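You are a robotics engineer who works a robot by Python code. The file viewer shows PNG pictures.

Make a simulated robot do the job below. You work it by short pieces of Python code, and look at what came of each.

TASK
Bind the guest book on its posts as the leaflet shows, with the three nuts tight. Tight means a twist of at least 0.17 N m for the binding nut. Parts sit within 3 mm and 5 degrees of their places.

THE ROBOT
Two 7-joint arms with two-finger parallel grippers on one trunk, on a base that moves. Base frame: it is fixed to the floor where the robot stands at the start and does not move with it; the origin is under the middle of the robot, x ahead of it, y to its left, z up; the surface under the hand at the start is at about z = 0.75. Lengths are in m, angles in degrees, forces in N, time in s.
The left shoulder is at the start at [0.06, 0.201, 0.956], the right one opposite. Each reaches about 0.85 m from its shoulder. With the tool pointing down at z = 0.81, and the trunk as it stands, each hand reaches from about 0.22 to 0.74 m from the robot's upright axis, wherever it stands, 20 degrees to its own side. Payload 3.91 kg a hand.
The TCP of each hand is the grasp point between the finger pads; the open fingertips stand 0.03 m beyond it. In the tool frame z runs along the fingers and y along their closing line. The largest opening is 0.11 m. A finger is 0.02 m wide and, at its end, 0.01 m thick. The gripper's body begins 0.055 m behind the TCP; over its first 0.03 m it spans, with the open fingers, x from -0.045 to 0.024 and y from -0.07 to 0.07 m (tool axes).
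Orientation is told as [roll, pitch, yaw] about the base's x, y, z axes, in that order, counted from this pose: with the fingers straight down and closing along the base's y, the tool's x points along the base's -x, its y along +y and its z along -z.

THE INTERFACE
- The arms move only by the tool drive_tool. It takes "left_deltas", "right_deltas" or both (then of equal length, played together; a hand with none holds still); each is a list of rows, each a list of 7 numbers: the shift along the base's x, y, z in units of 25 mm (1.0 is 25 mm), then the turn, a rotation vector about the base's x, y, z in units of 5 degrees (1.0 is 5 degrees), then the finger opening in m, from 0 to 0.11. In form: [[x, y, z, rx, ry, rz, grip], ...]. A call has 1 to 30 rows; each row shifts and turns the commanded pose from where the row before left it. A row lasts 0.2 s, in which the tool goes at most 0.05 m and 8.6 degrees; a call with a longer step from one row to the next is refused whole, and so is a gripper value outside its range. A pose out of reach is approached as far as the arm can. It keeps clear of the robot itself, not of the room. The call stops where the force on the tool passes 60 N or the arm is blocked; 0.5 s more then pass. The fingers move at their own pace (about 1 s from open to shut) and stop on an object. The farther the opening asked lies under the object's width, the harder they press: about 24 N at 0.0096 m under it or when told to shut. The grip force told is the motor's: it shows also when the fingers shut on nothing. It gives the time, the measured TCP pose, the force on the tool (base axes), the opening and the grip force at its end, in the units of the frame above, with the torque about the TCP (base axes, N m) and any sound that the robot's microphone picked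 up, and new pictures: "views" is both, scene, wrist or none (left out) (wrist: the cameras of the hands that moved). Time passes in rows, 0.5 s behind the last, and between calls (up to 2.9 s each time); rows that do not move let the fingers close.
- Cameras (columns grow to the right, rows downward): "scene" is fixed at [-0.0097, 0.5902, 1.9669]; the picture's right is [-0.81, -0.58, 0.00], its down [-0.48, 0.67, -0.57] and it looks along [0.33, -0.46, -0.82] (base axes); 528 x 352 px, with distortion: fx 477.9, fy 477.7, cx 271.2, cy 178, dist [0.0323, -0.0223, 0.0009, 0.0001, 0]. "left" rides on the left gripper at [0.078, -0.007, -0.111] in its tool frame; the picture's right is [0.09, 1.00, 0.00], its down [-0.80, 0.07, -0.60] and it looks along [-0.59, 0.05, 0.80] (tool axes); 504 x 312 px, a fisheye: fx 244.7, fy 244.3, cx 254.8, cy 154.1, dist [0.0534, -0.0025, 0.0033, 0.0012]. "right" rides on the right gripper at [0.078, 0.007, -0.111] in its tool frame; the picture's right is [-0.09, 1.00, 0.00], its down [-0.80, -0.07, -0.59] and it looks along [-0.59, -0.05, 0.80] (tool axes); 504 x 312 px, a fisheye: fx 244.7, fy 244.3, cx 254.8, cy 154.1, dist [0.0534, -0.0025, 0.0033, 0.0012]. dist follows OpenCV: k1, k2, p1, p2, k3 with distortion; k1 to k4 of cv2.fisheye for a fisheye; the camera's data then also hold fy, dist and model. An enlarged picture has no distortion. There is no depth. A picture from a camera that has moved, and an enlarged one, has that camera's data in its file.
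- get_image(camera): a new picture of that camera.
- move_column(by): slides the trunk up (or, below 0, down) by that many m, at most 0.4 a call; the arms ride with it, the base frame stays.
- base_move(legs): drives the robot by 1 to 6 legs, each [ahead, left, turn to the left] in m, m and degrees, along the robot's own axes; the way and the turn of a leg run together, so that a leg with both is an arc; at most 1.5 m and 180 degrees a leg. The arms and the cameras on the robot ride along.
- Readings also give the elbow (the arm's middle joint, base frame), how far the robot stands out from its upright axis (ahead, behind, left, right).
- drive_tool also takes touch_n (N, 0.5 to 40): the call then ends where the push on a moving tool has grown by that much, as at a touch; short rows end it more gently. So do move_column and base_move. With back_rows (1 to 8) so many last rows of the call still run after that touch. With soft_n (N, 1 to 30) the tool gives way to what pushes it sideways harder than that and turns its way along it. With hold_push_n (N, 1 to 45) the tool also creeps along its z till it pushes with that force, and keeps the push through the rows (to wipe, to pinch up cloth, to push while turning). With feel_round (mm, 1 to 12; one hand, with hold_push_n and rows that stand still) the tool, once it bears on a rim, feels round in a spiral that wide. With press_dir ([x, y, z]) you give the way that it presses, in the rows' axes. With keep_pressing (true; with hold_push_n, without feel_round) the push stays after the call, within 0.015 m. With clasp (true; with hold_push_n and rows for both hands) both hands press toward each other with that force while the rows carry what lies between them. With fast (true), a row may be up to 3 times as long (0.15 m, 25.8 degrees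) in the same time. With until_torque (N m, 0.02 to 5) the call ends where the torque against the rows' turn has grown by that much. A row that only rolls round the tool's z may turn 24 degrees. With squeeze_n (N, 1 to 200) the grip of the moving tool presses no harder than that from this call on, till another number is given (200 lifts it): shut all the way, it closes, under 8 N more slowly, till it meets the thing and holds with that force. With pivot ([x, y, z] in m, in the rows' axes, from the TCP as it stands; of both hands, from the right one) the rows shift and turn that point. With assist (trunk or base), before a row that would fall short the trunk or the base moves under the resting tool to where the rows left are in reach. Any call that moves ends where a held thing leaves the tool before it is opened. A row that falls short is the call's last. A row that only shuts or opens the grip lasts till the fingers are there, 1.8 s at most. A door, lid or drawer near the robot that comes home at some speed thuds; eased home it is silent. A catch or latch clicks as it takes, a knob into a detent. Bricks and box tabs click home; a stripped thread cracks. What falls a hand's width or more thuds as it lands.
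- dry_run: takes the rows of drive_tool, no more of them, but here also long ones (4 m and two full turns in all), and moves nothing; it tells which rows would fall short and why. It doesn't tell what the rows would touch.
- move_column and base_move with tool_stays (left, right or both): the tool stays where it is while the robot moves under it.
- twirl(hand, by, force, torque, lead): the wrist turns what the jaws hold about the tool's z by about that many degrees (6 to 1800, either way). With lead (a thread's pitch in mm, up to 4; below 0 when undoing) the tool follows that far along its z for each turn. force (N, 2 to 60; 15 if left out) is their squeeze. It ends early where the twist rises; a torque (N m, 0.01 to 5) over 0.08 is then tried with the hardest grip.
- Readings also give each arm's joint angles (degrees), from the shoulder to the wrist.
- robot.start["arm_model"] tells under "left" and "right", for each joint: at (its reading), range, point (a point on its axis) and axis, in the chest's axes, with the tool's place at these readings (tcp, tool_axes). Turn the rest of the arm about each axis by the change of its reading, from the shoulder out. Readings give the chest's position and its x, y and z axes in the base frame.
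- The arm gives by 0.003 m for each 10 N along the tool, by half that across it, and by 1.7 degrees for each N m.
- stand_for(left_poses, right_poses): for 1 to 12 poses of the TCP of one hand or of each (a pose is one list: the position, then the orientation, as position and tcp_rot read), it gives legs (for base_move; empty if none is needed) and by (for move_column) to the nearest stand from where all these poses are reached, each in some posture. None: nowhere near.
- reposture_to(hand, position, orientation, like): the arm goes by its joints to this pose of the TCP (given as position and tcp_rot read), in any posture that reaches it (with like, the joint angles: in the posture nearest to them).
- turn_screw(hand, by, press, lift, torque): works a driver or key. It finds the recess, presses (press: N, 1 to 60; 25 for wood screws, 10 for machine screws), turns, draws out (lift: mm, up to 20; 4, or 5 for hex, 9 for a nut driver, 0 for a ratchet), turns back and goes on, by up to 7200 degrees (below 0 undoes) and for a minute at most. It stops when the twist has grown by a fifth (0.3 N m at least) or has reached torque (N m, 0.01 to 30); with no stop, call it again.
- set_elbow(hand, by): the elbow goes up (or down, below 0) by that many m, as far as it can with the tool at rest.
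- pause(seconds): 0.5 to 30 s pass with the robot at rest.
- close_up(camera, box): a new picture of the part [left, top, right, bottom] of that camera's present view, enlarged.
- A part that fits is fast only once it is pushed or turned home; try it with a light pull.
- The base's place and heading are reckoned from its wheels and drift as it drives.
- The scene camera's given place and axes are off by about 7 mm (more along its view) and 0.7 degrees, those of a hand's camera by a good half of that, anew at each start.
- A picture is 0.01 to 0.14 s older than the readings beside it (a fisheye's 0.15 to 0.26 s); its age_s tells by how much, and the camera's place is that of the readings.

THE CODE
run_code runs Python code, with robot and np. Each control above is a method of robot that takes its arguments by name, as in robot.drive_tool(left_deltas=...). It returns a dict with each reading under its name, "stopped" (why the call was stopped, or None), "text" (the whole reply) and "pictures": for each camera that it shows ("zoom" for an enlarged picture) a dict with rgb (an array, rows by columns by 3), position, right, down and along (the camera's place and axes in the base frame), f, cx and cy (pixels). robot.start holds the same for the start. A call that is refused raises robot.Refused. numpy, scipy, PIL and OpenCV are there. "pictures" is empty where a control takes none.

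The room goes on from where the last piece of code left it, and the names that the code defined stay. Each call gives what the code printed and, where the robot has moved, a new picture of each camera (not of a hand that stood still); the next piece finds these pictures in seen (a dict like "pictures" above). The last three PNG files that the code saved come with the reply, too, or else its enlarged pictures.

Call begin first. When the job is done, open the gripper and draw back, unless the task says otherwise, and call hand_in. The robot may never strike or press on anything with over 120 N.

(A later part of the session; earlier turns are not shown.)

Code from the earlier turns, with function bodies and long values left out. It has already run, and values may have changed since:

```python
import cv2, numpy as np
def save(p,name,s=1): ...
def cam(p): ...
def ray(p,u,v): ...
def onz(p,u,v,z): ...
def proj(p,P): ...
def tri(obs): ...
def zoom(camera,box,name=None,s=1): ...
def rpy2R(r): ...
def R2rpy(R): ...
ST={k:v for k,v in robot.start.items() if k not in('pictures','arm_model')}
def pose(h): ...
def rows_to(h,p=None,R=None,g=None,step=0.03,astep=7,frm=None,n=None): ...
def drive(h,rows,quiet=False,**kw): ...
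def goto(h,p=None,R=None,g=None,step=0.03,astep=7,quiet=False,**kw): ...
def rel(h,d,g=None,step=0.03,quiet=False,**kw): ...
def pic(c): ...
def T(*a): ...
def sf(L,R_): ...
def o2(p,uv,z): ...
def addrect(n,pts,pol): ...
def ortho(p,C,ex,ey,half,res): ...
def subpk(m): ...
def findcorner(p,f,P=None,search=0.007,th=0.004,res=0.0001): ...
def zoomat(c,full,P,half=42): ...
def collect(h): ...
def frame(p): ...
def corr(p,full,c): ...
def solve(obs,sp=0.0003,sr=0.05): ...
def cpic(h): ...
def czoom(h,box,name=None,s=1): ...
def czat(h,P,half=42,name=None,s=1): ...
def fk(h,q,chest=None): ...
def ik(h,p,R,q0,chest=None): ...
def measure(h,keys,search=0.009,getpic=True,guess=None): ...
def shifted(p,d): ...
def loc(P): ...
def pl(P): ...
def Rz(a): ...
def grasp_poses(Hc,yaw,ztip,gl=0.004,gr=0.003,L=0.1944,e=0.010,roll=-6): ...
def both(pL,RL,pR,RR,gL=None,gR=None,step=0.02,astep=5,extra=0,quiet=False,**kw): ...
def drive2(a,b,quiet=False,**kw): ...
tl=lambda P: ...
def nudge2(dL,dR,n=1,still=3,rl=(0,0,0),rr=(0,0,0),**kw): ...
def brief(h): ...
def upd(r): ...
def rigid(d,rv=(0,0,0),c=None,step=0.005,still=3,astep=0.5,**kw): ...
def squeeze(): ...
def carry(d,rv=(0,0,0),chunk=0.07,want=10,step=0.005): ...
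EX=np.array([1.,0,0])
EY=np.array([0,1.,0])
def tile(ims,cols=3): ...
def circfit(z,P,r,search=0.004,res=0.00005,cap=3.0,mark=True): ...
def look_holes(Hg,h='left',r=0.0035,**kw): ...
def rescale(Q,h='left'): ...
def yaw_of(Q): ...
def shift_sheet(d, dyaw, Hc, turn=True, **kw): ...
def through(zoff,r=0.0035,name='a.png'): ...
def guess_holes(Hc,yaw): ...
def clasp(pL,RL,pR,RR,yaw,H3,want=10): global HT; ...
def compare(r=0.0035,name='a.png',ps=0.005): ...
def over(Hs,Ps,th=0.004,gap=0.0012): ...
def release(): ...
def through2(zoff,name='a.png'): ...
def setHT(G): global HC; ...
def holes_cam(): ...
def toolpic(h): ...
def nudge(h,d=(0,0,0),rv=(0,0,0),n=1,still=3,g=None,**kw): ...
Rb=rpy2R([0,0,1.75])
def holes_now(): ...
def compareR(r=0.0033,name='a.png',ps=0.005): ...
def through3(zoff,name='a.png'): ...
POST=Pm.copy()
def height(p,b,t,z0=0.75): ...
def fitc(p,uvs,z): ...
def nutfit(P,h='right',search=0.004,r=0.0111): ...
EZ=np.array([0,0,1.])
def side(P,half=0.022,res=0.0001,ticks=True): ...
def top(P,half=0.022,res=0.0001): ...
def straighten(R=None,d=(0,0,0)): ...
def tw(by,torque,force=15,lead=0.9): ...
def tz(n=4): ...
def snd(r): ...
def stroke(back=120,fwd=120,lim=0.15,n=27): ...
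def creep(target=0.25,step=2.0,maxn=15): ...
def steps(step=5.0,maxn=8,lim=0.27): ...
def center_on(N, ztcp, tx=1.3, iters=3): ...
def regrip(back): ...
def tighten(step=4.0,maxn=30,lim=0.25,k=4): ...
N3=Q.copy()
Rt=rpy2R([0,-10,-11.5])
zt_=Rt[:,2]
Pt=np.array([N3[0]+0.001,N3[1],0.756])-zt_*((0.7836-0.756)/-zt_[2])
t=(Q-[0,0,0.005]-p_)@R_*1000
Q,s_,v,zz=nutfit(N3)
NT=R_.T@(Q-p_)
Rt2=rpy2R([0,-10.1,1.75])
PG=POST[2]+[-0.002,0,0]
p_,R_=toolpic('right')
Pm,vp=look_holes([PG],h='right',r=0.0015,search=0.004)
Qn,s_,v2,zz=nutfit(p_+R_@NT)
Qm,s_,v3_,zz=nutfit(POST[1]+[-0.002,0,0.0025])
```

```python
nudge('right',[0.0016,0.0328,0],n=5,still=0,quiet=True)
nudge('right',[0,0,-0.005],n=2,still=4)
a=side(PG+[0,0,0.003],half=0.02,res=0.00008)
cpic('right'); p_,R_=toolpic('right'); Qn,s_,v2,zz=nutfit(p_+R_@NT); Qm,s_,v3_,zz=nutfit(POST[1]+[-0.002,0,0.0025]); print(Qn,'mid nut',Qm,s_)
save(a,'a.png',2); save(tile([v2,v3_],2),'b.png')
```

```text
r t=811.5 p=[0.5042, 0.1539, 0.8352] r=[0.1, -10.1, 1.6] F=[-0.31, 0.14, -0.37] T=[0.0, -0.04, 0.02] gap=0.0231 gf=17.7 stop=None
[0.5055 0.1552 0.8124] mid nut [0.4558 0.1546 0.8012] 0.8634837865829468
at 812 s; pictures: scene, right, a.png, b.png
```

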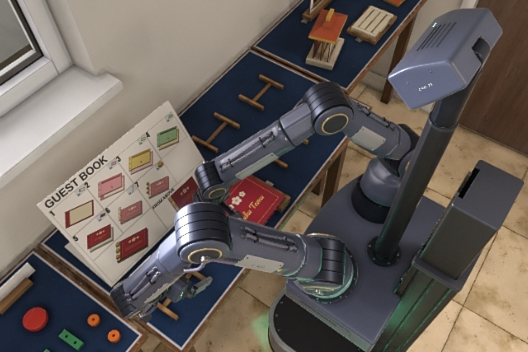

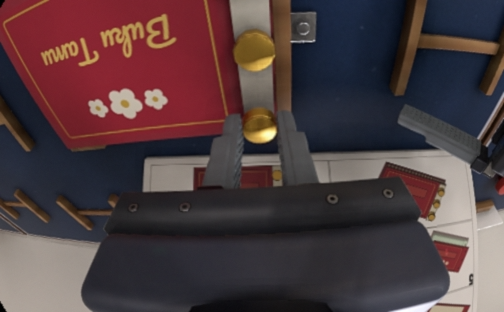

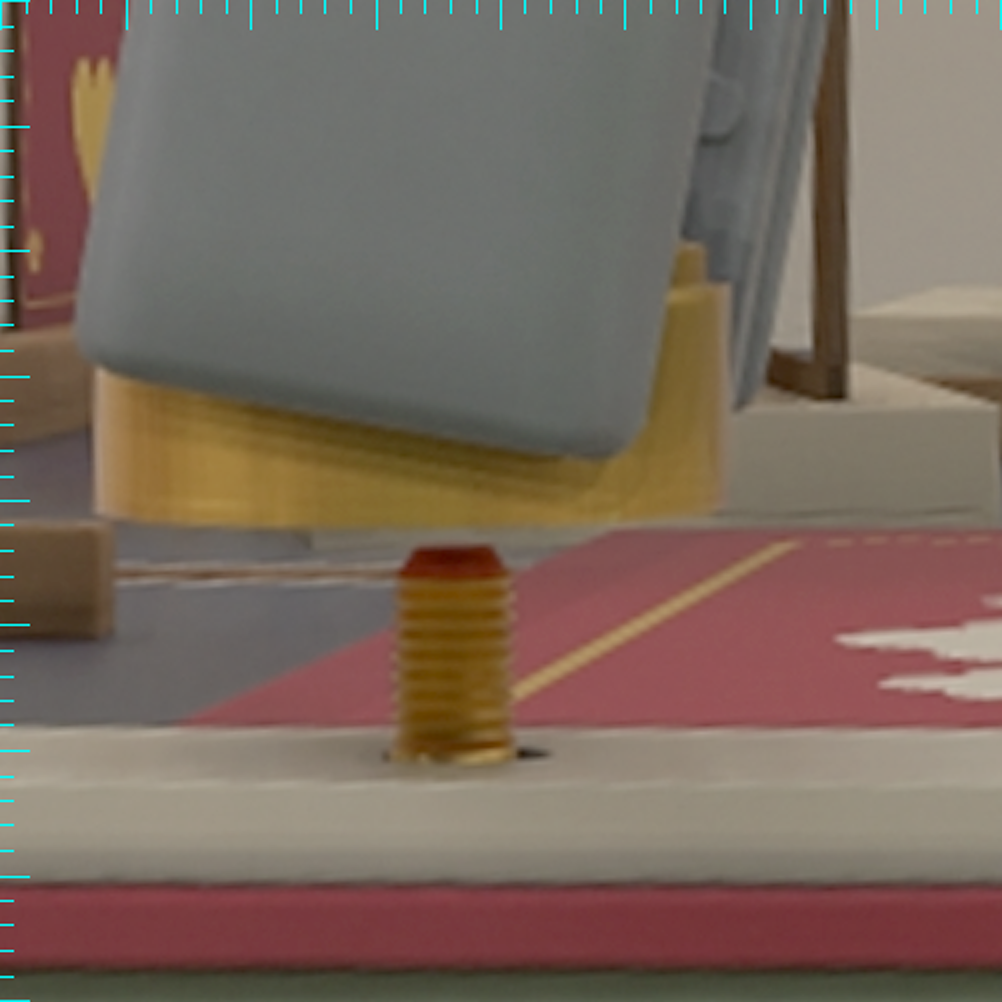

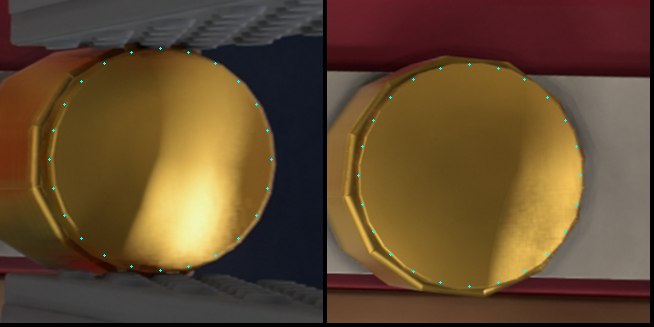

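```python
nudge('right',[-0.0016,0.001,0],still=4,quiet=True)
a=side(PG+[0,0,0.003],half=0.02,res=0.00008)
cpic('right'); p_,R_=toolpic('right'); Qn,s_,v2,zz=nutfit(p_+R_@NT); Qm,s_,v3_,zz=nutfit(POST[1]+[-0.002,0,0.0025]); print(Qn,'mid nut',Qm,s_)
r=nudge('right',[0,0,-0.009],n=13,touch_n=2.0)
upd(robot.pause(seconds=1)); print(brief('right'))
b=side(PG+[0,0,0.003],half=0.02,res=0.00008); save(tile([a,b],2),'a.png')
```

```text
[0.5048 0.156  0.8116] mid nut [0.4567 0.1548 0.8012] 0.8998711705207825
r t=815.3 p=[0.5016, 0.155, 0.8288] r=[0.0, -10.1, 1.6] F=[-0.1, -0.7, -1.4] T=[-0.03, -0.01, -0.05] gap=0.0226 gf=16.6 stop=stopped in row 11 (right hand): the force on the tool changed by as much as was asked; the commanded pose now lies on the row's line, as far along as the tool got
r t=816.3 p=[0.5016, 0.155, 0.8288] r=[0.0, -10.1, 1.6] F=[-0.03, -1.26, -0.56] T=[-0.06, -0.03, -0.07] gap=0.0226 gf=17.1 stop=None
at 816 s; pictures: scene, right, a.png
```

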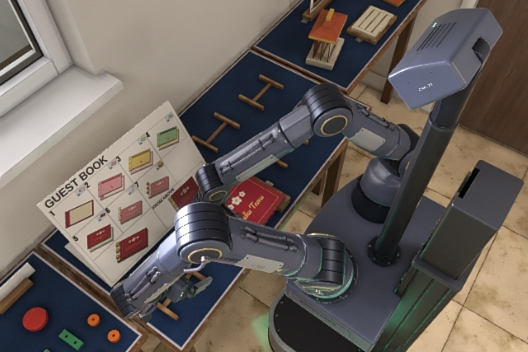

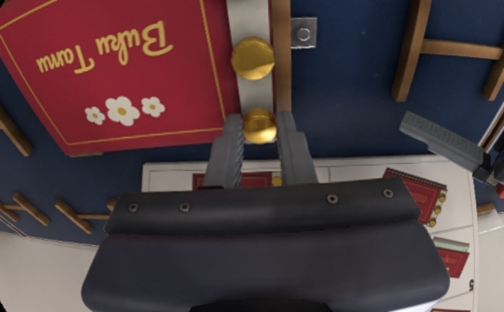

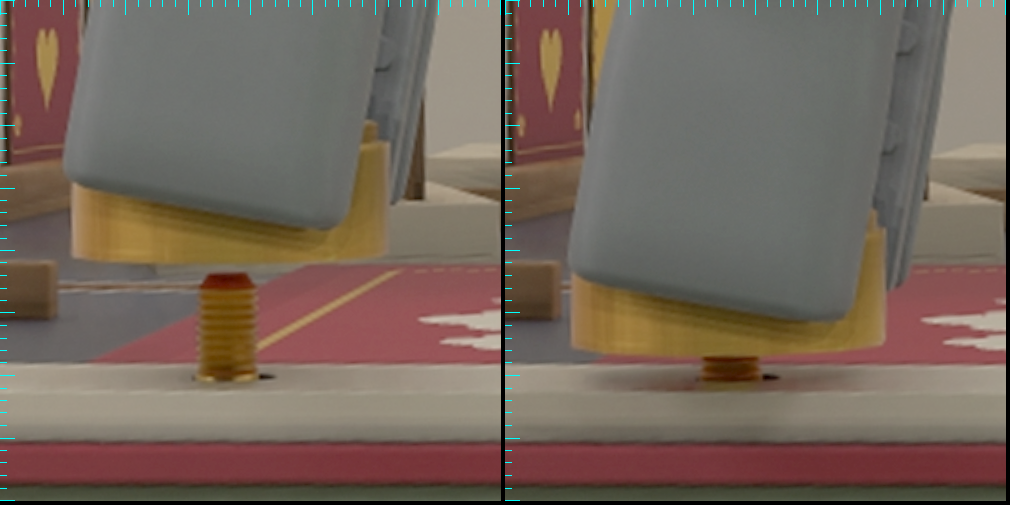

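```python
nudge('right',g=0.036,still=4,quiet=True)
nudge('right',[0,0,0.003],still=1,quiet=True)
p_,R_=pose('right')
goto('right',[p_[0]+0.0045,p_[1]+0.0005,0.831],Rb,astep=3,quiet=True)
Q,v=center_on(np.array([0.5065,0.156,0.8035]),0.8277,tx=1.0)
b=side(PG+[0,0,0.003],half=0.02,res=0.00008); save(b,'a.png',2); print(brief('right'))
```

```text
nut [0.5054 0.1558 0.8033] 0.84 [-1.4836 -1.1201 26.8254] z 0.8303 [ 0.1933 -0.0573  1.5531]
nut [0.5082 0.1564 0.8036] 0.8 [ 0.0566 -0.6141 24.5185] z 0.828 [ 0.1556 -0.1165  1.5706]
nut [0.5072 0.1549 0.8034] 0.81 [ 1.3433 -0.5857 23.9547] z 0.8275 [ 0.0923 -0.0929  1.6822]
r t=822.9 p=[0.51, 0.1565, 0.8276] r=[0.1, 0.0, 1.6] F=[0.52, 0.3, -0.22] T=[-0.01, 0.03, 0.0] gap=0.0367 gf=0.0 stop=None
at 823 s; pictures: scene, right, a.png
```

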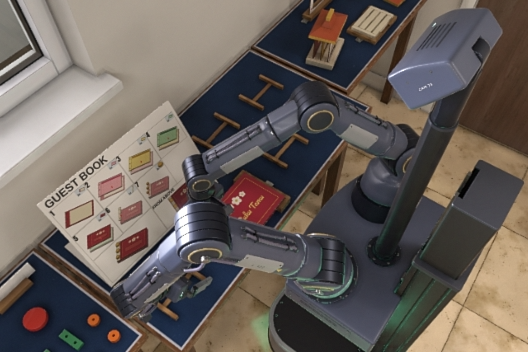

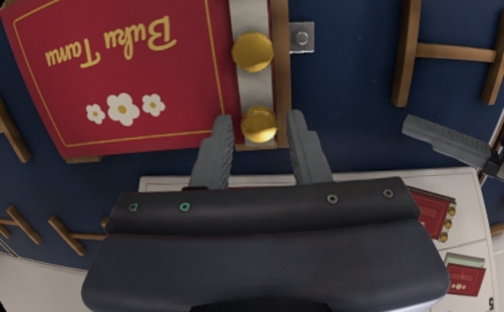

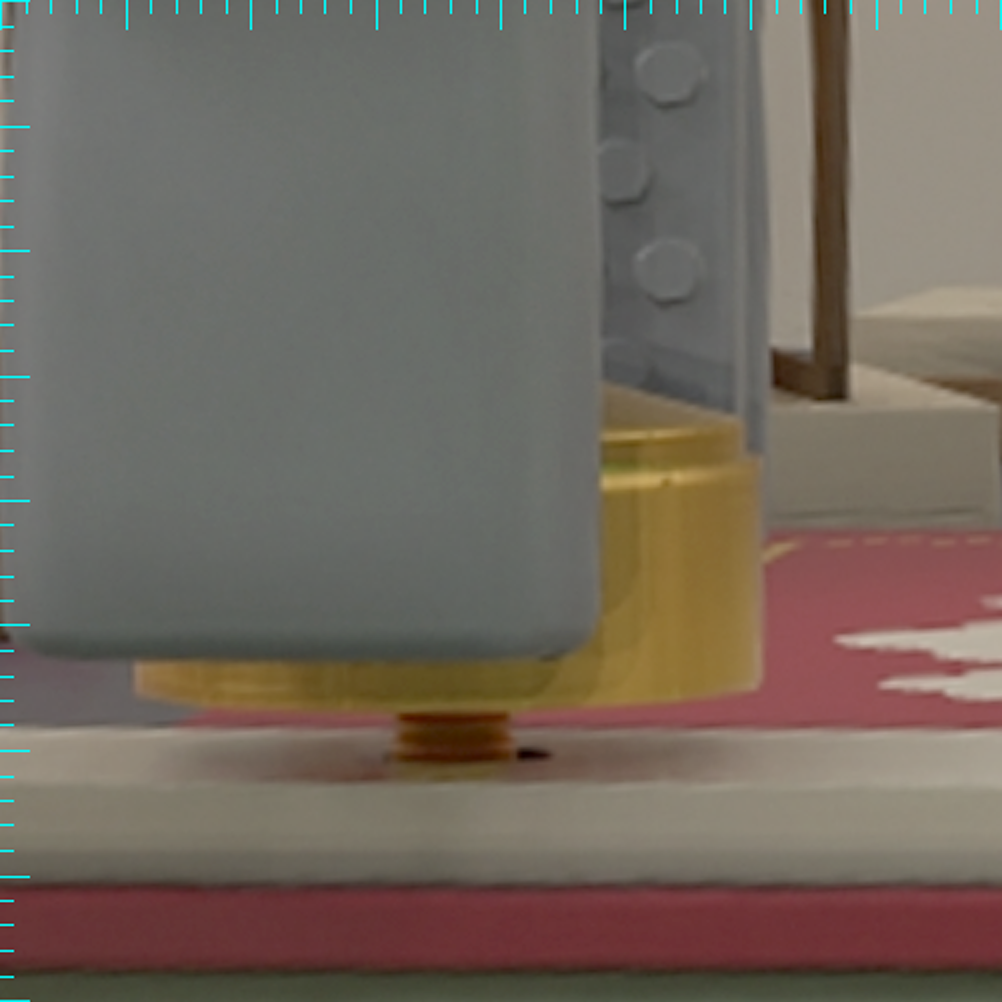

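```python
nudge('right',[-0.0011,0,0.0002],quiet=True)
tw(1140,0.1,lead=0.8)
yw=ST['right_tcp_rot'][2]; straighten(R=rpy2R([0,0,yw]))
a=side(PG+[0,0,0.003],half=0.02,res=0.00008); save(a,'a.png',2)
```

```text
r t=889.4 p=[0.5106, 0.1555, 0.8276] r=[-0.6, 0.0, -59.3] F=[-0.35, -0.44, -0.29] T=[-0.02, 0.03, 0.03] gap=0.0357 gf=0.0 stop=None
fingers rolled: 1140.0
strokes: 8
r t=890.7 p=[0.5094, 0.1543, 0.8274] r=[-0.2, 0.1, -59.2] F=[0.06, -0.16, 0.09] T=[-0.03, 0.02, 0.0] gap=0.0357 gf=0.1 stop=None
at 891 s; pictures: scene, right, a.png
```

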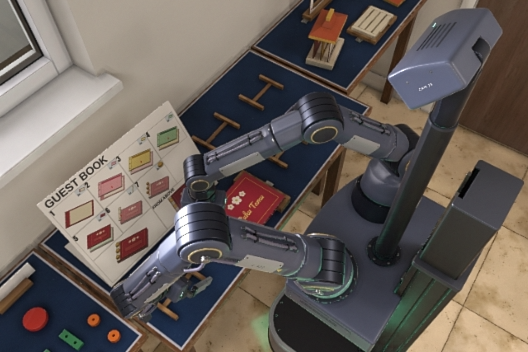

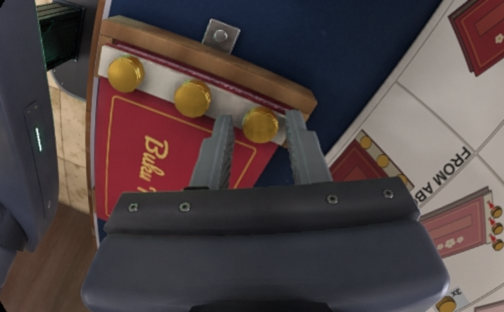

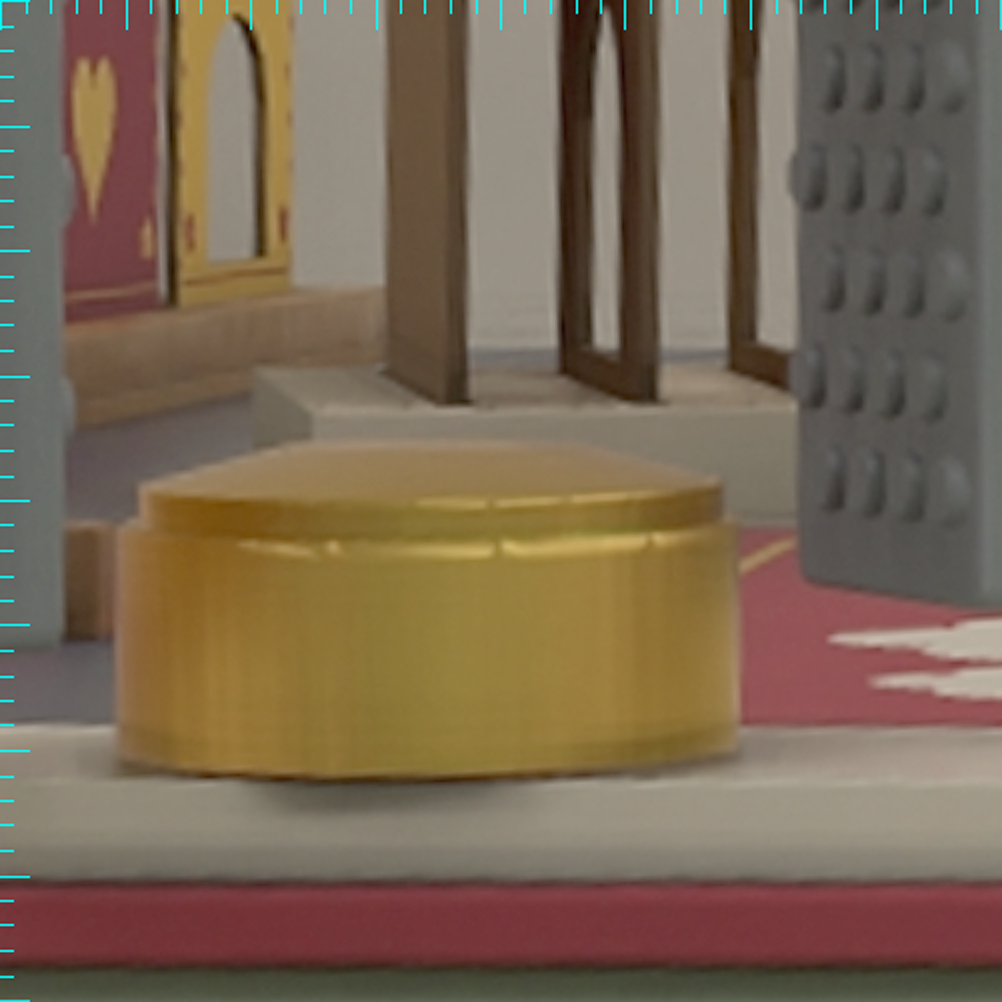

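```python
nudge('right',[0,0,-0.0023],quiet=True)
r,t=stroke(back=150,fwd=120,lim=0.14)
for i in range(2):
    if not r['stopped']: r,t=stroke(back=120,fwd=120,lim=0.14)
b=side(PG+[0,0,0.003],half=0.02,res=0.00008); save(tile([a,b],2),'a.png')
```

```text
turned 120.2 gap 0.0239 0.0238 Tz -0.03 -0.025 [-0.25, -1.65, -0.18] [0.509, 0.1543, 0.8244] [0.0, 0.1, -29.1] None []
turned 115.4 gap 0.0224 0.0224 Tz -0.11 -0.042 [-0.89, -0.7, -0.11] [0.5089, 0.1546, 0.8244] [0.0, 0.0, -24.5] stopped in row 27 (right hand): the torque grew by the amount asked; the commanded pose is now the measured one []
at 919 s; pictures: scene, right, a.png
```

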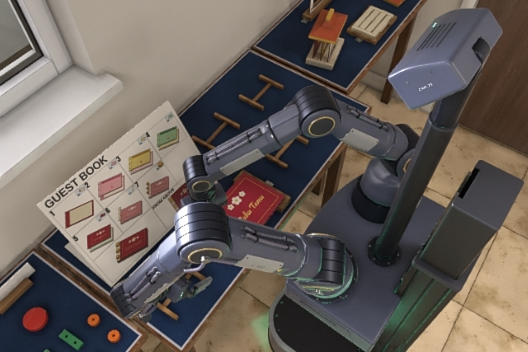

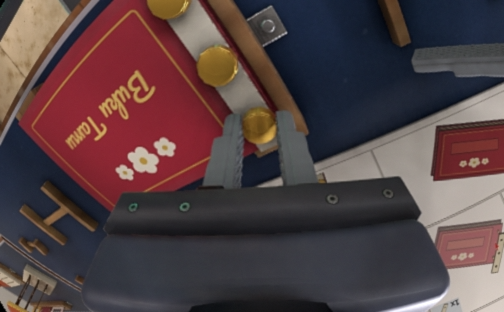

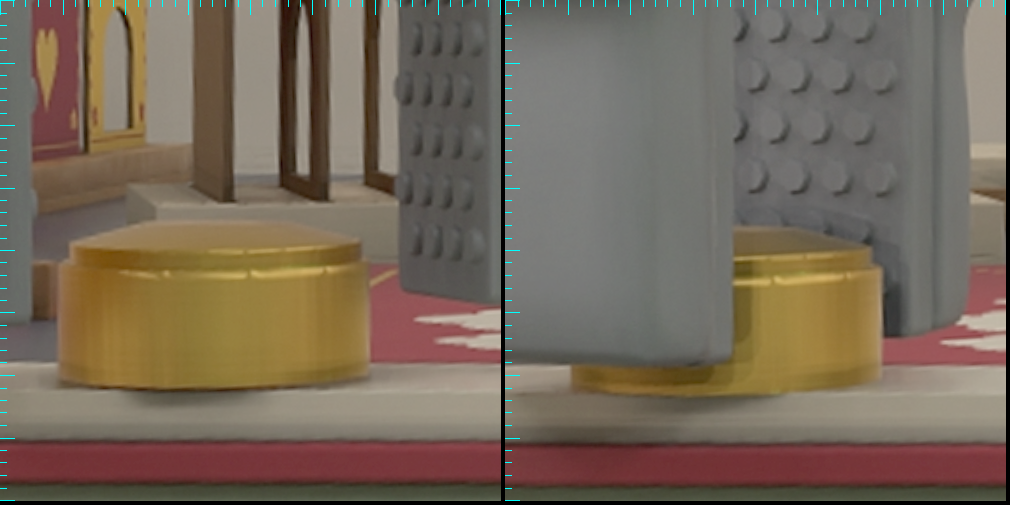

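```python
regrip(120); tighten(); steps(1.5,3,lim=0.34)
```

```text
r t=923.9 p=[0.5101, 0.1544, 0.8237] r=[0.2, -0.1, 95.6] F=[-0.61, -0.14, -0.02] T=[-0.04, 0.03, 0.02] gap=0.0236 gf=23.8 stop=None
91.8 0.14 [-0.3, -1.2, -0.2] 0.0236 None []
87.9 0.13 [-0.4, -2.0, -0.3] 0.0236 None []
83.9 0.15 [2.3, 0.1, -0.2] 0.0236 None []
80.1 0.16 [-0.4, -1.2, -0.1] 0.0236 None []
75.7 0.07 [-1.8, 0.4, 0.0] 0.0237 None []
72.0 0.13 [-0.8, 2.0, -0.5] 0.0237 None []
67.7 0.1 [-0.9, -0.6, 0.6] 0.0237 None []
63.9 0.19 [0.3, -1.7, -0.3] 0.0237 None []
59.9 0.18 [0.3, -2.4, -1.3] 0.0237 None []
56.1 0.16 [0.7, -4.3, 2.2] 0.0237 None []
52.2 0.22 [-0.6, -2.5, 2.0] 0.0237 None []
48.1 0.2 [-0.4, -2.0, 1.2] 0.0237 None []
44.3 0.2 [0.1, -2.1, 2.2] 0.0237 None []
40.1 0.24 [-0.4, -0.8, 1.7] 0.0237 None []
36.4 0.21 [0.0, -1.2, 2.9] 0.0237 None []
32.3 0.23 [1.2, -1.6, 1.2] 0.0237 None []
28.2 0.2 [-0.1, -0.6, 0.4] 0.0237 None []
24.2 0.25 [2.1, -0.7, 0.3] 0.0238 None []
20.2 0.16 [0.4, -2.4, 2.8] 0.024 None []
15.9 0.09 [1.4, -1.5, 1.5] 0.024 None []
11.8 0.09 [1.6, -2.2, 0.4] 0.0239 None []
7.7 0.09 [0.6, -1.7, 0.3] 0.0235 None []
3.7 0.01 [0.0, -1.9, -0.7] 0.0229 None []
-0.2 0.12 [-0.8, -0.7, -0.3] 0.0226 None []
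-3.9 0.18 [0.4, -1.7, -0.4] 0.0222 None []
-7.7 0.22 [0.5, -2.6, 0.1] 0.0222 None []
-11.7 0.3 [-1.3, -1.3, -0.3] 0.0222 None []
-15.7 0.23 [0.0, -1.9, -0.9] 0.0222 None []
-19.7 0.26 [-1.1, -2.1, 0.4] 0.0222 None []
mean 0.2525
[0.0, -0.1, -21.4] 0.24 [-0.7, -2.5, 0.0] 0.0222 23.9 None []
[0.0, -0.1, -22.6] 0.27 [0.6, -1.8, 0.8] 0.0222 24.1 None []
[0.0, 0.0, -24.1] 0.28 [-0.1, -2.2, 1.1] 0.0222 24.1 None []
at 942 s; pictures: scene
```

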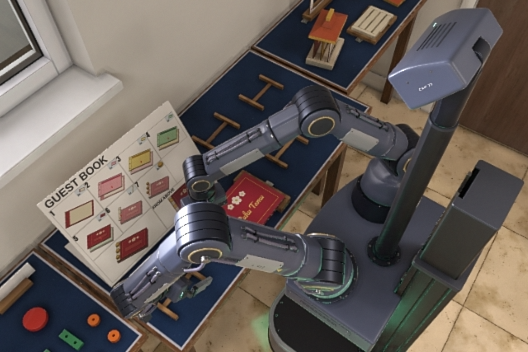

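```python
def recheck(N,yaw):
    nudge('right',g=0.037,still=4,quiet=True)
    nudge('right',[0,0,0.025],n=4,still=1,quiet=True)
    R_=rpy2R([0,0,yaw])
    goto('right',[N[0]+0.001,N[1],0.85],R_,step=0.015,quiet=True)
    goto('right',[N[0]+0.001,N[1],0.838],R_,step=0.005,quiet=True)
    center_on(np.array([N[0],N[1],0.8008]),0.838,tx=1.0,iters=2)
    r=nudge('right',[0,0,-0.013],n=6,touch_n=3)
    if r['stopped']: return
    nudge('right',g=0.0,still=3,squeeze_n=200)
    steps(1.5,8,lim=0.34)
recheck([0.457,0.1535],12.6)
```

```text
nut [0.4578 0.153  0.8007] 0.81 [-1.3733 -2.0788 36.3544] z 0.8372 [ 0.0529 -0.1549 12.7535]
nut [0.4585 0.1544 0.8005] 0.81 [ 0.5265 -0.0353 38.0255] z 0.8388 [ 0.0084 -0.0387 12.914 ]
r t=950.9 p=[0.4606, 0.1515, 0.8252] r=[-0.1, -0.2, 12.8] F=[0.09, 0.09, -0.31] T=[-0.01, -0.01, 0.0] gap=0.0367 gf=0.0 stop=None
r t=952.5 p=[0.4607, 0.152, 0.8251] r=[-0.1, -0.1, 12.8] F=[-0.02, 0.28, -0.06] T=[0.03, -0.01, 0.0] gap=0.0237 gf=23.8 stop=None
[0.0, 0.0, 11.2] 0.01 [-1.0, -1.6, 2.5] 0.0237 23.9 None []
[0.1, 0.2, 9.9] 0.06 [-0.8, -1.9, 1.8] 0.0237 23.8 None []
[-0.1, 0.2, 8.2] 0.01 [0.0, -1.1, 2.6] 0.0237 23.7 None []
[-0.1, 0.1, 6.7] 0.04 [-1.4, -3.1, 2.5] 0.0237 23.7 None []
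[0.0, 0.3, 5.3] 0.06 [0.5, -2.5, 2.2] 0.0237 24.0 None []
[0.0, 0.2, 3.8] 0.07 [0.1, -3.1, 2.3] 0.0237 23.5 None []
[0.0, 0.1, 2.2] 0.02 [0.2, -1.4, 2.3] 0.0237 24.1 None []
[0.0, 0.3, 0.7] 0.05 [0.3, -1.7, 1.5] 0.0237 24.2 None []
at 956 s; pictures: scene, right, 1139_zoom.png, 1143_zoom.png
```

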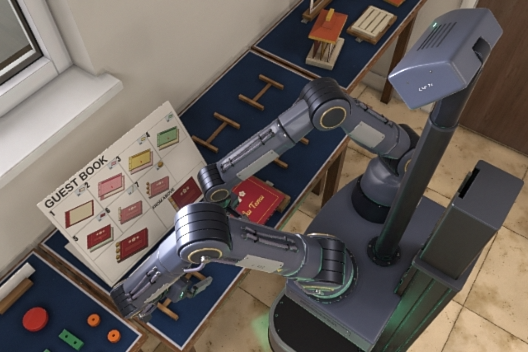

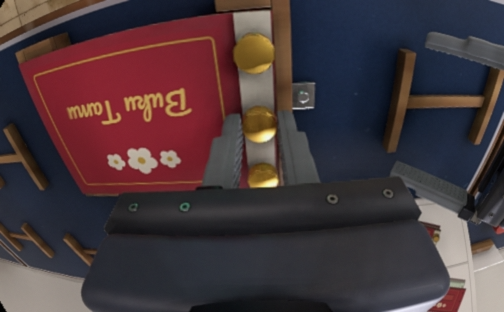

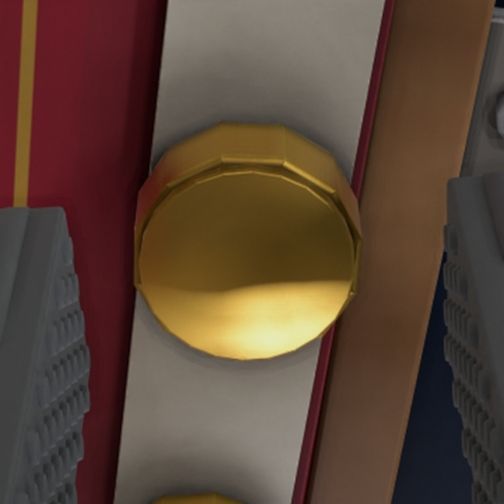

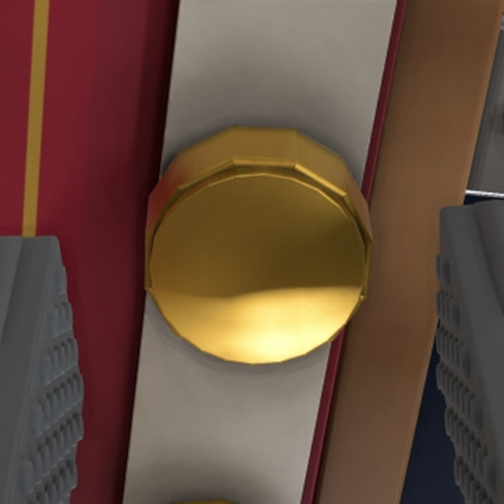

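```python
cpic('right'); p_,R_=toolpic('right'); za_=czat('right',p_+R_@np.array([0,0,0.024]),half=36)
cpic('left'); w=czat('left',POST[1]-[0,0,0.006],half=62,name='b.png',s=2)
steps(3,4,lim=0.3)
cpic('right'); p_,R_=toolpic('right'); zb_=czat('right',p_+R_@np.array([0,0,0.024]),half=36)
save(tile([za_['rgb'],zb_['rgb']],2),'a.png',1.5)
```

```text
[-0.1, 0.2, -2.2] 0.08 [-1.6, -2.2, 2.5] 0.0237 24.2 None []
[-0.1, 0.2, -5.1] 0.07 [0.6, -1.5, 0.4] 0.0237 24.7 None []
[-0.1, 0.3, -8.1] 0.06 [0.3, -1.9, -0.4] 0.0237 23.7 None []
[-0.1, 0.4, -11.0] 0.08 [0.0, -2.5, -0.8] 0.0237 24.2 None []
at 958 s; pictures: scene, right, b.png, a.png
```

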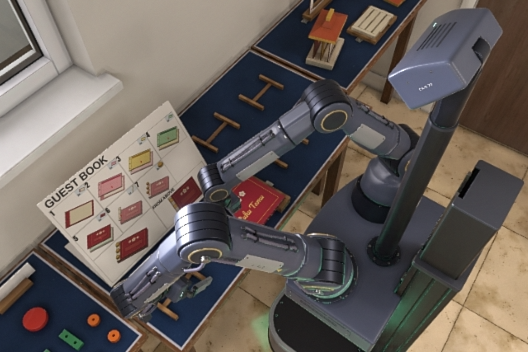

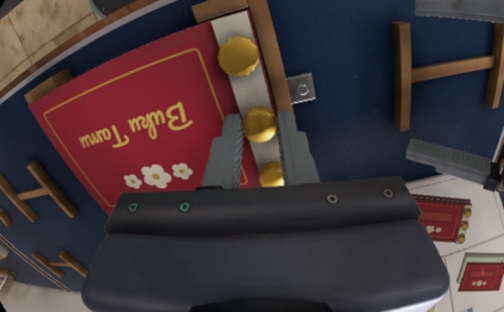

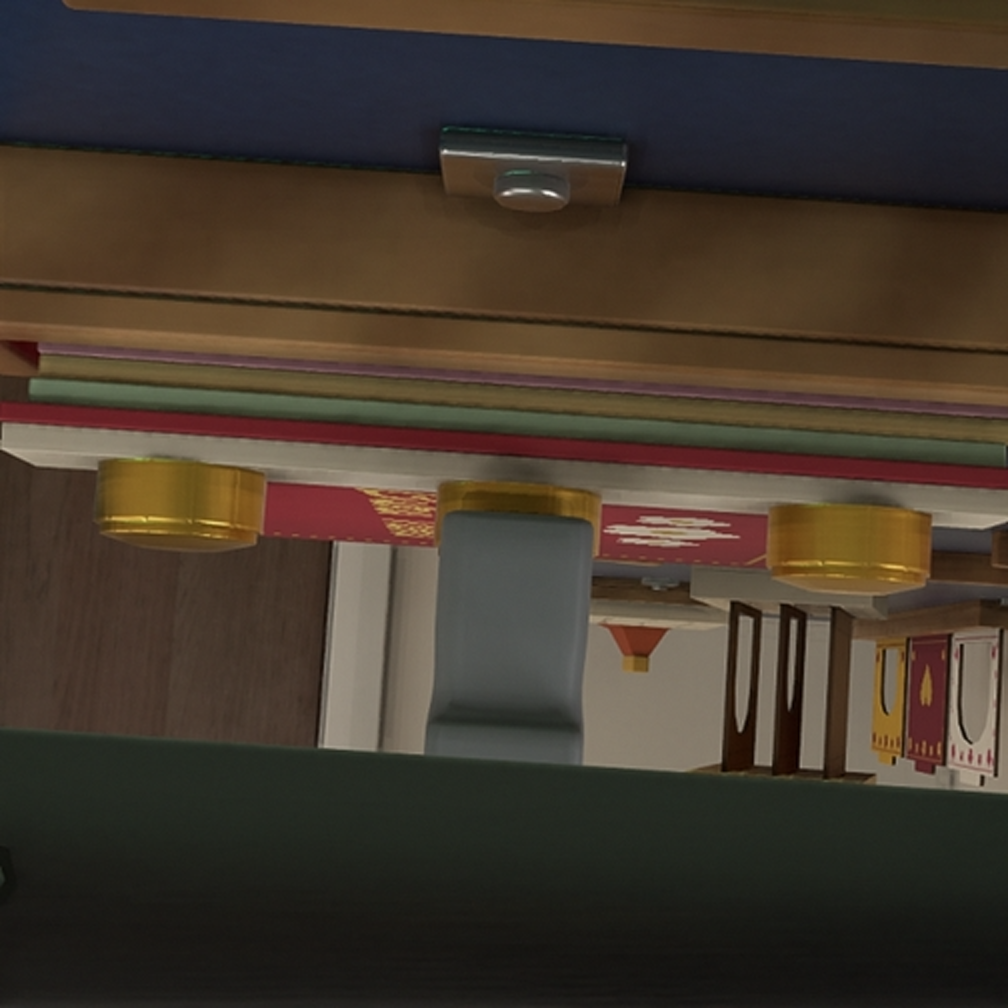

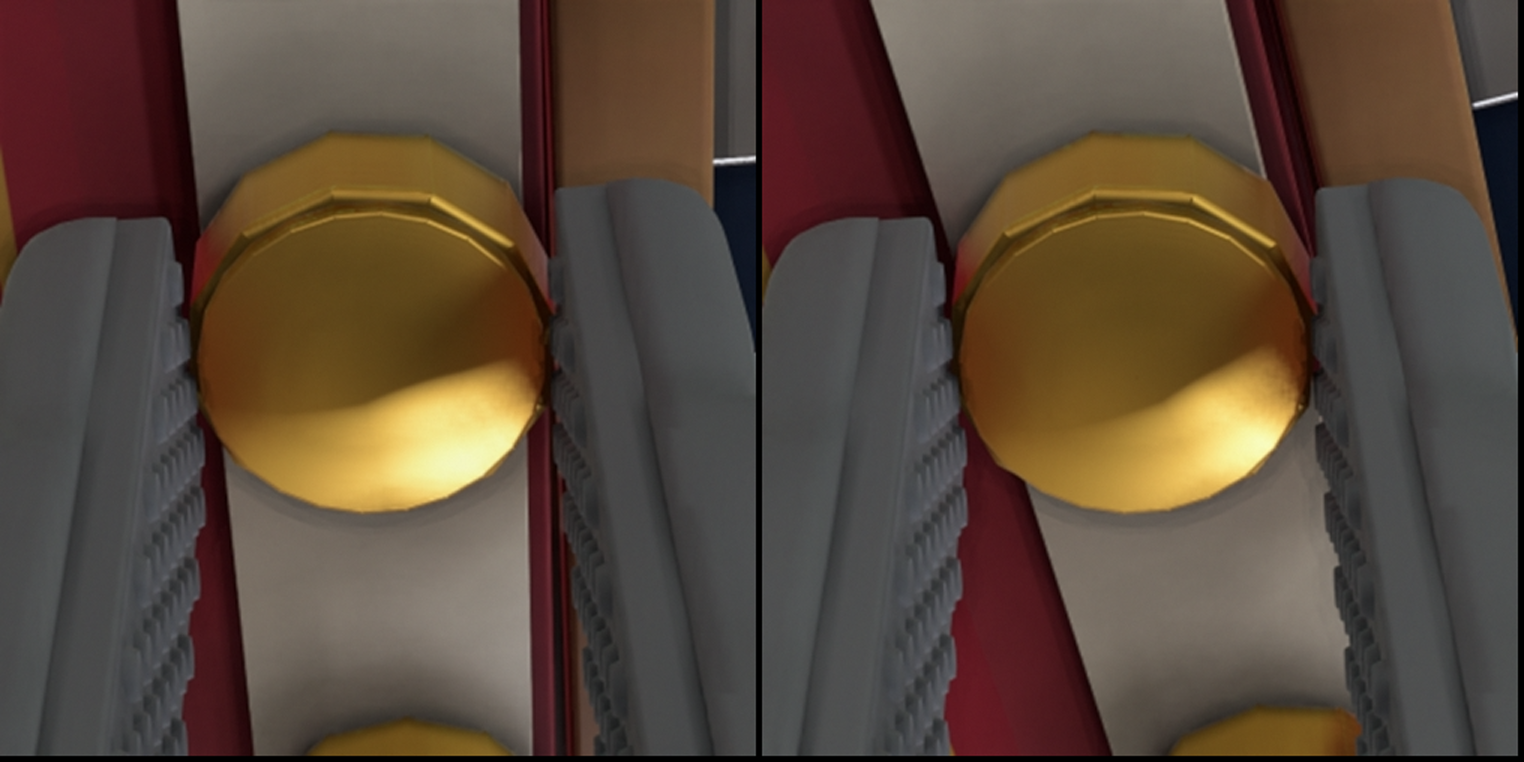

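```python
nudge('right',g=0.05,still=2,quiet=True)
nudge('right',[0,0,0.04],rv=(0,0,12.7),n=3,still=0,quiet=True)
NP=np.array([[0.4075,0.1522,0.7992],[0.4575,0.1537,0.7992],[0.5075,0.1552,0.7992]])
def nutviews():
    cpic('right'); out=[]
    for P_ in NP:
        z=czat('right',P_,half=30); im,g=ortho(z,P_,EX,EY,0.017,0.0001); out.append(im)
    return out
rowsI=[]
for dt in (0.5,2,5,15):
    upd(robot.pause(seconds=dt)); print(ST['clock']); rowsI.append(nutviews())
save(tile([r[i] for i in range(3) for r in rowsI],4),'a.png')
```

```text
960.3
962.3
967.3
982.3
at 982 s; pictures: scene, right, a.png
```

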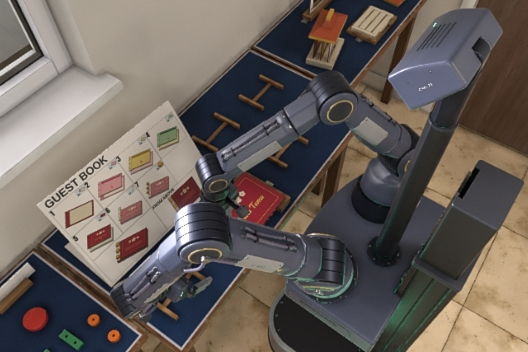

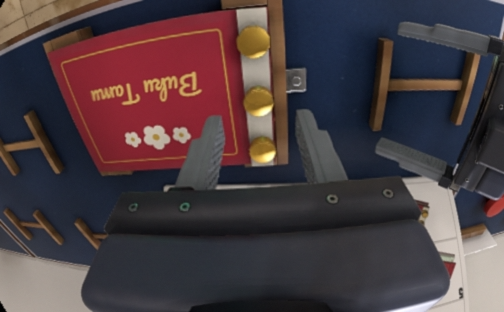

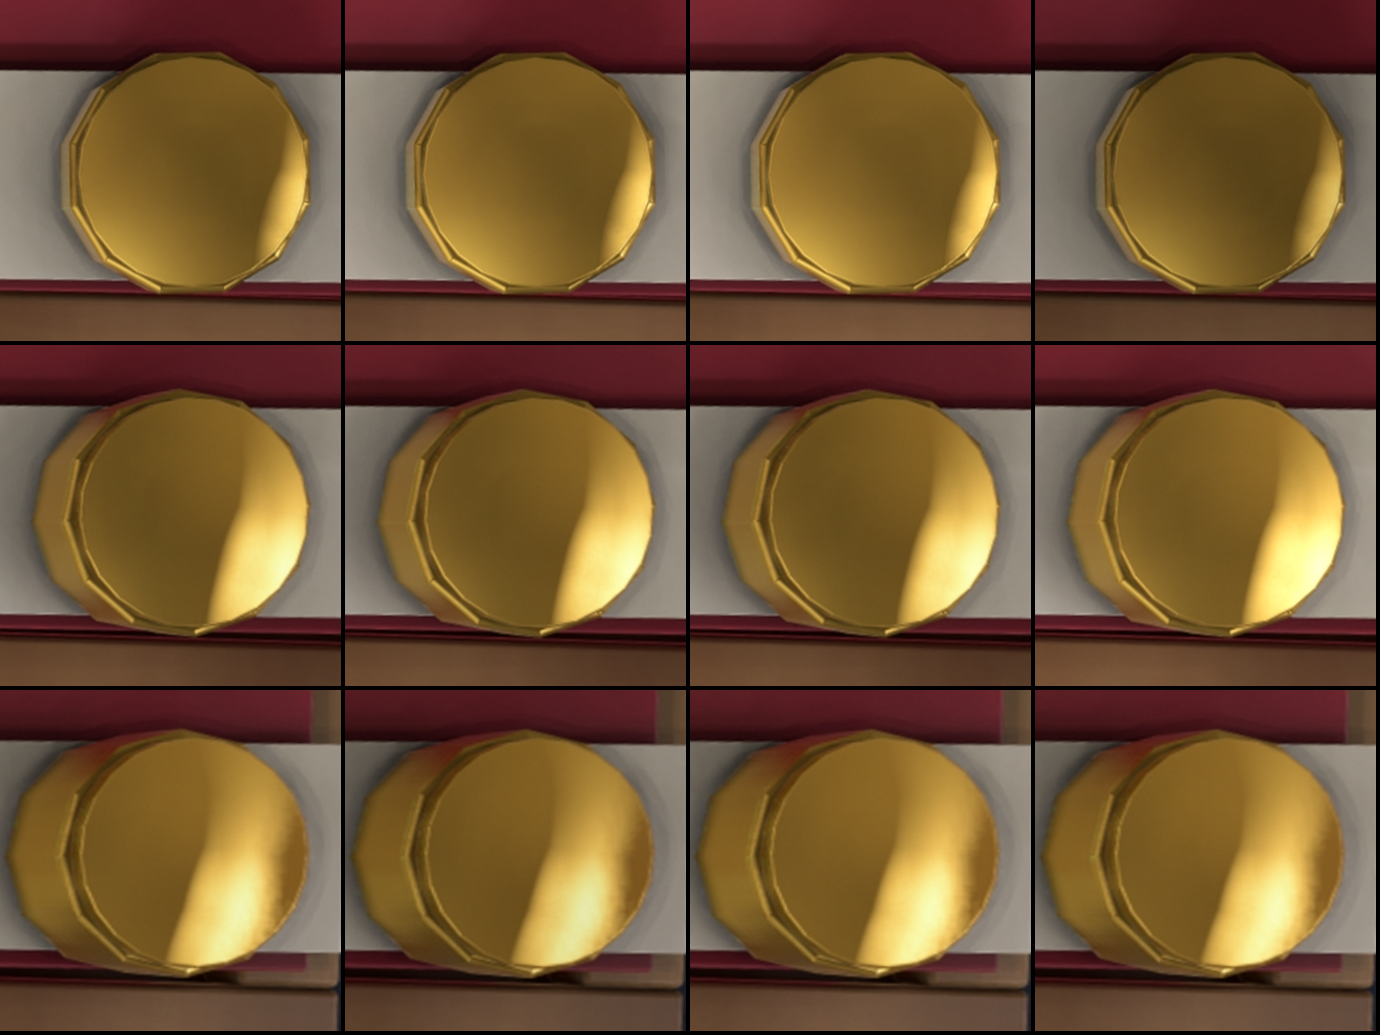

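```python
def phase(im):
    # direction of the flats' normals (mod 30) from the 12th harmonic round the rim
    f=im.astype(np.float32); g=np.hypot(cv2.Sobel(f,cv2.CV_32F,1,0),cv2.Sobel(f,cv2.CV_32F,0,1)).sum(2); g=cv2.GaussianBlur(np.sqrt(g),(0,0),1.0)
    best=(-1,); c=im.shape[0]//2; t=np.linspace(-0.9,0.9,7)
    for ph in np.arange(0,30,1.0):
        a=np.radians(ph+30*np.arange(12))[:,None]
        for r_ in (117,119,121):
            X=(r_*np.cos(a)-t*r_*0.268*np.sin(a)).ravel();Y=(r_*np.sin(a)+t*r_*0.268*np.cos(a)).ravel()
            acc=np.zeros((71,71),np.float32)
            for x_,y_ in zip(np.round(X).astype(int),np.round(Y).astype(int)): acc+=g[c+y_-35:c+y_+36,c+x_-35:c+x_+36]
            if acc.max()>best[0]: j,i=np.unravel_index(acc.argmax(),acc.shape); best=(acc.max(),ph,r_,(i-35)*0.1,(j-35)*0.1)
    return best[1:]
print([phase(im) for im in rowsI[-1]])
def profile(name=None):
    cpic('left'); z=czat('left',POST[1]-[0,0,0.006],half=62); out=[]
    for x_ in (0.39,0.4325,0.4825,0.525):
        im,g=ortho(z,np.array([x_,0.1645+(x_-0.4575)*0.03,0.787]),-EX,-EZ,0.004,0.00005); s=im[:,70:90,1].astype(float).mean(1); d=-np.gradient(cv2.GaussianBlur(s[:,None],(0,0),2)[:,0]); k=d.argmax(); out.append(round(0.787-g[k],5)*1000)
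    return np.round(out,2)
print('strip underside',profile())
def grip_nut(N,yaw):
    R_=rpy2R([0,0,yaw]); p_=pose('right')[0]
    if p_[2]<0.845:
        nudge('right',g=0.037,still=3,quiet=True); nudge('right',[0,0,0.025],n=3,still=1,quiet=True)
    goto('right',[N[0],N[1],0.85],R_,g=0.037,step=0.015,astep=8,quiet=True)
    goto('right',[N[0],N[1],0.838],R_,step=0.005,quiet=True)
    center_on(np.array([N[0],N[1],0.8003]),0.838,tx=0.6,iters=2)
    r=nudge('right',[0,0,-0.0135],n=6,touch_n=3,quiet=True)
    assert not r['stopped']
    nudge('right',g=0.0,still=3,squeeze_n=200)
grip_nut([0.459,0.153],101.5)
tighten(maxn=40); print('strip underside',profile())
```

```text
[(np.float64(0.0), 117, np.float64(1.8), np.float64(-0.1)), (np.float64(10.0), 117, np.float64(1.8), np.float64(-0.5)), (np.float64(14.0), 119, np.float64(1.6), np.float64(-0.9))]
strip underside [787.1  787.25 787.45 787.65]
nut [0.4591 0.1544 0.8   ] 0.77 [ 0.4934 -2.0937 38.0449] z 0.8384 [  0.1455  -0.0131 101.3143]
nut [0.4604 0.1556 0.801 ] 0.78 [ 0.3899 -0.0249 36.9123] z 0.8372 [  0.1967  -0.1093 101.3568]
r t=991.4 p=[0.4599, 0.1553, 0.8234] r=[-0.2, -0.1, 101.3] F=[-0.34, -0.2, 0.03] T=[-0.01, 0.06, 0.0] gap=0.0234 gf=23.9 stop=None
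97.6 0.0 [1.2, 1.4, -0.2] 0.0229 None []
93.9 0.09 [0.3, -0.7, 0.5] 0.0224 None []
89.7 0.09 [-0.6, -1.9, -0.3] 0.0224 None []
85.7 0.08 [0.1, -0.8, -0.8] 0.0224 None []
81.8 0.13 [0.3, -2.0, -0.4] 0.0224 None []
77.5 0.04 [0.2, 2.2, 0.4] 0.0224 None []
73.6 0.15 [-1.3, 2.0, 0.6] 0.0224 None []
70.0 0.13 [-1.5, 1.4, -0.4] 0.0224 None []
65.9 0.12 [-1.2, 2.2, -0.4] 0.0224 None []
62.1 0.14 [0.4, 2.3, 0.7] 0.0224 None []
57.7 0.13 [0.1, 0.6, 0.0] 0.0224 None []
54.1 0.19 [0.8, -0.9, 0.1] 0.0224 None []
49.9 0.23 [0.8, -1.0, 0.1] 0.0224 None []
46.0 0.19 [0.1, -2.0, 0.8] 0.0224 None []
41.8 0.11 [-0.2, -2.4, -0.5] 0.0224 None []
38.2 0.21 [0.9, -1.3, -0.2] 0.0224 None []
34.1 0.19 [1.5, 1.5, -0.5] 0.0224 None []
30.0 0.21 [1.8, 0.6, 0.8] 0.0224 None []
26.0 0.25 [0.3, -0.4, 0.2] 0.0224 None []
22.2 0.39 [1.6, 0.2, 0.1] 0.023 None []
mean 0.26
strip underside [786.95 787.15 787.35 787.5 ]
at 1002 s; pictures: scene, right, 1195_zoom.png, 1199_zoom.png, 1223_zoom.png
```

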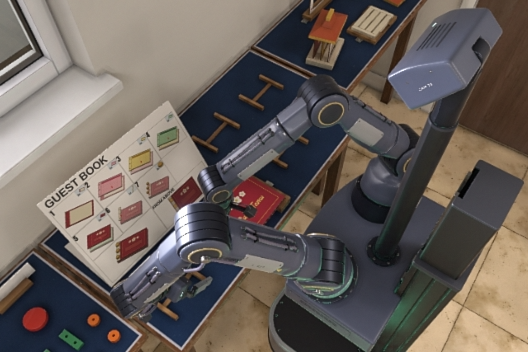

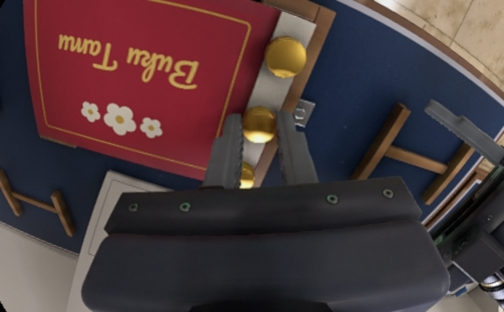

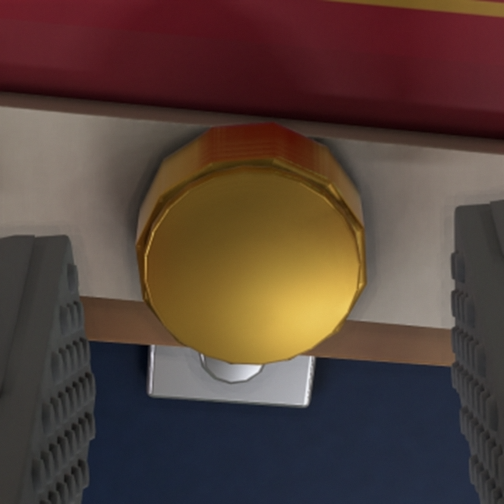

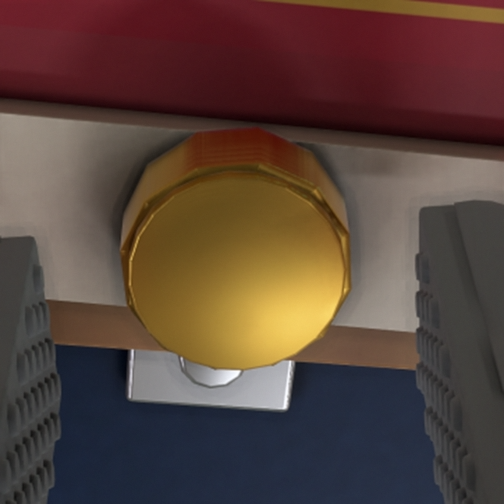

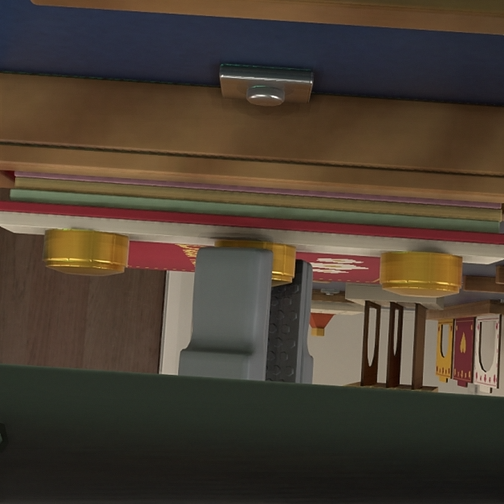

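```python
for i in range(6):
    r=upd(robot.pause(seconds=0.5)); print(ST['right_tcp_rot'],ST['right_torque'],ST['right_mean force'],ST['right_finger_gap'],ST['right_grip_force'],snd(r))
cpic('right'); p_,R_=toolpic('right'); za_=czat('right',p_+R_@np.array([0,0,0.024]),half=36); save(za_,'a.png',2)
im,g=ortho(za_,np.array([0.4595,0.154,0.7990]),EX,EY,0.017,0.0001); print(phase(im))
```

```text
[-0.3, -0.4, 22.2] [-0.02, -0.03, 0.36] [0.98, -1.11, 0.01] 0.0229 24.1 []
[-0.3, -0.4, 22.2] [-0.02, -0.03, 0.34] [1.08, -1.32, 0.14] 0.0229 24.1 []
[-0.3, -0.4, 22.2] [-0.03, 0.02, 0.32] [1.24, -1.42, 0.18] 0.0229 24.0 []
[-0.3, -0.4, 22.2] [-0.04, 0.0, 0.38] [0.87, -1.27, -0.32] 0.0229 23.9 []
[-0.3, -0.4, 22.2] [0.02, -0.01, 0.34] [1.01, -1.6, -0.21] 0.0229 24.3 []
[-0.3, -0.4, 22.2] [-0.05, -0.01, 0.35] [1.06, -1.42, 0.04] 0.0229 23.8 []
(np.float64(1.0), 117, np.float64(-1.3), np.float64(0.8))
at 1005 s; pictures: scene, a.png
```

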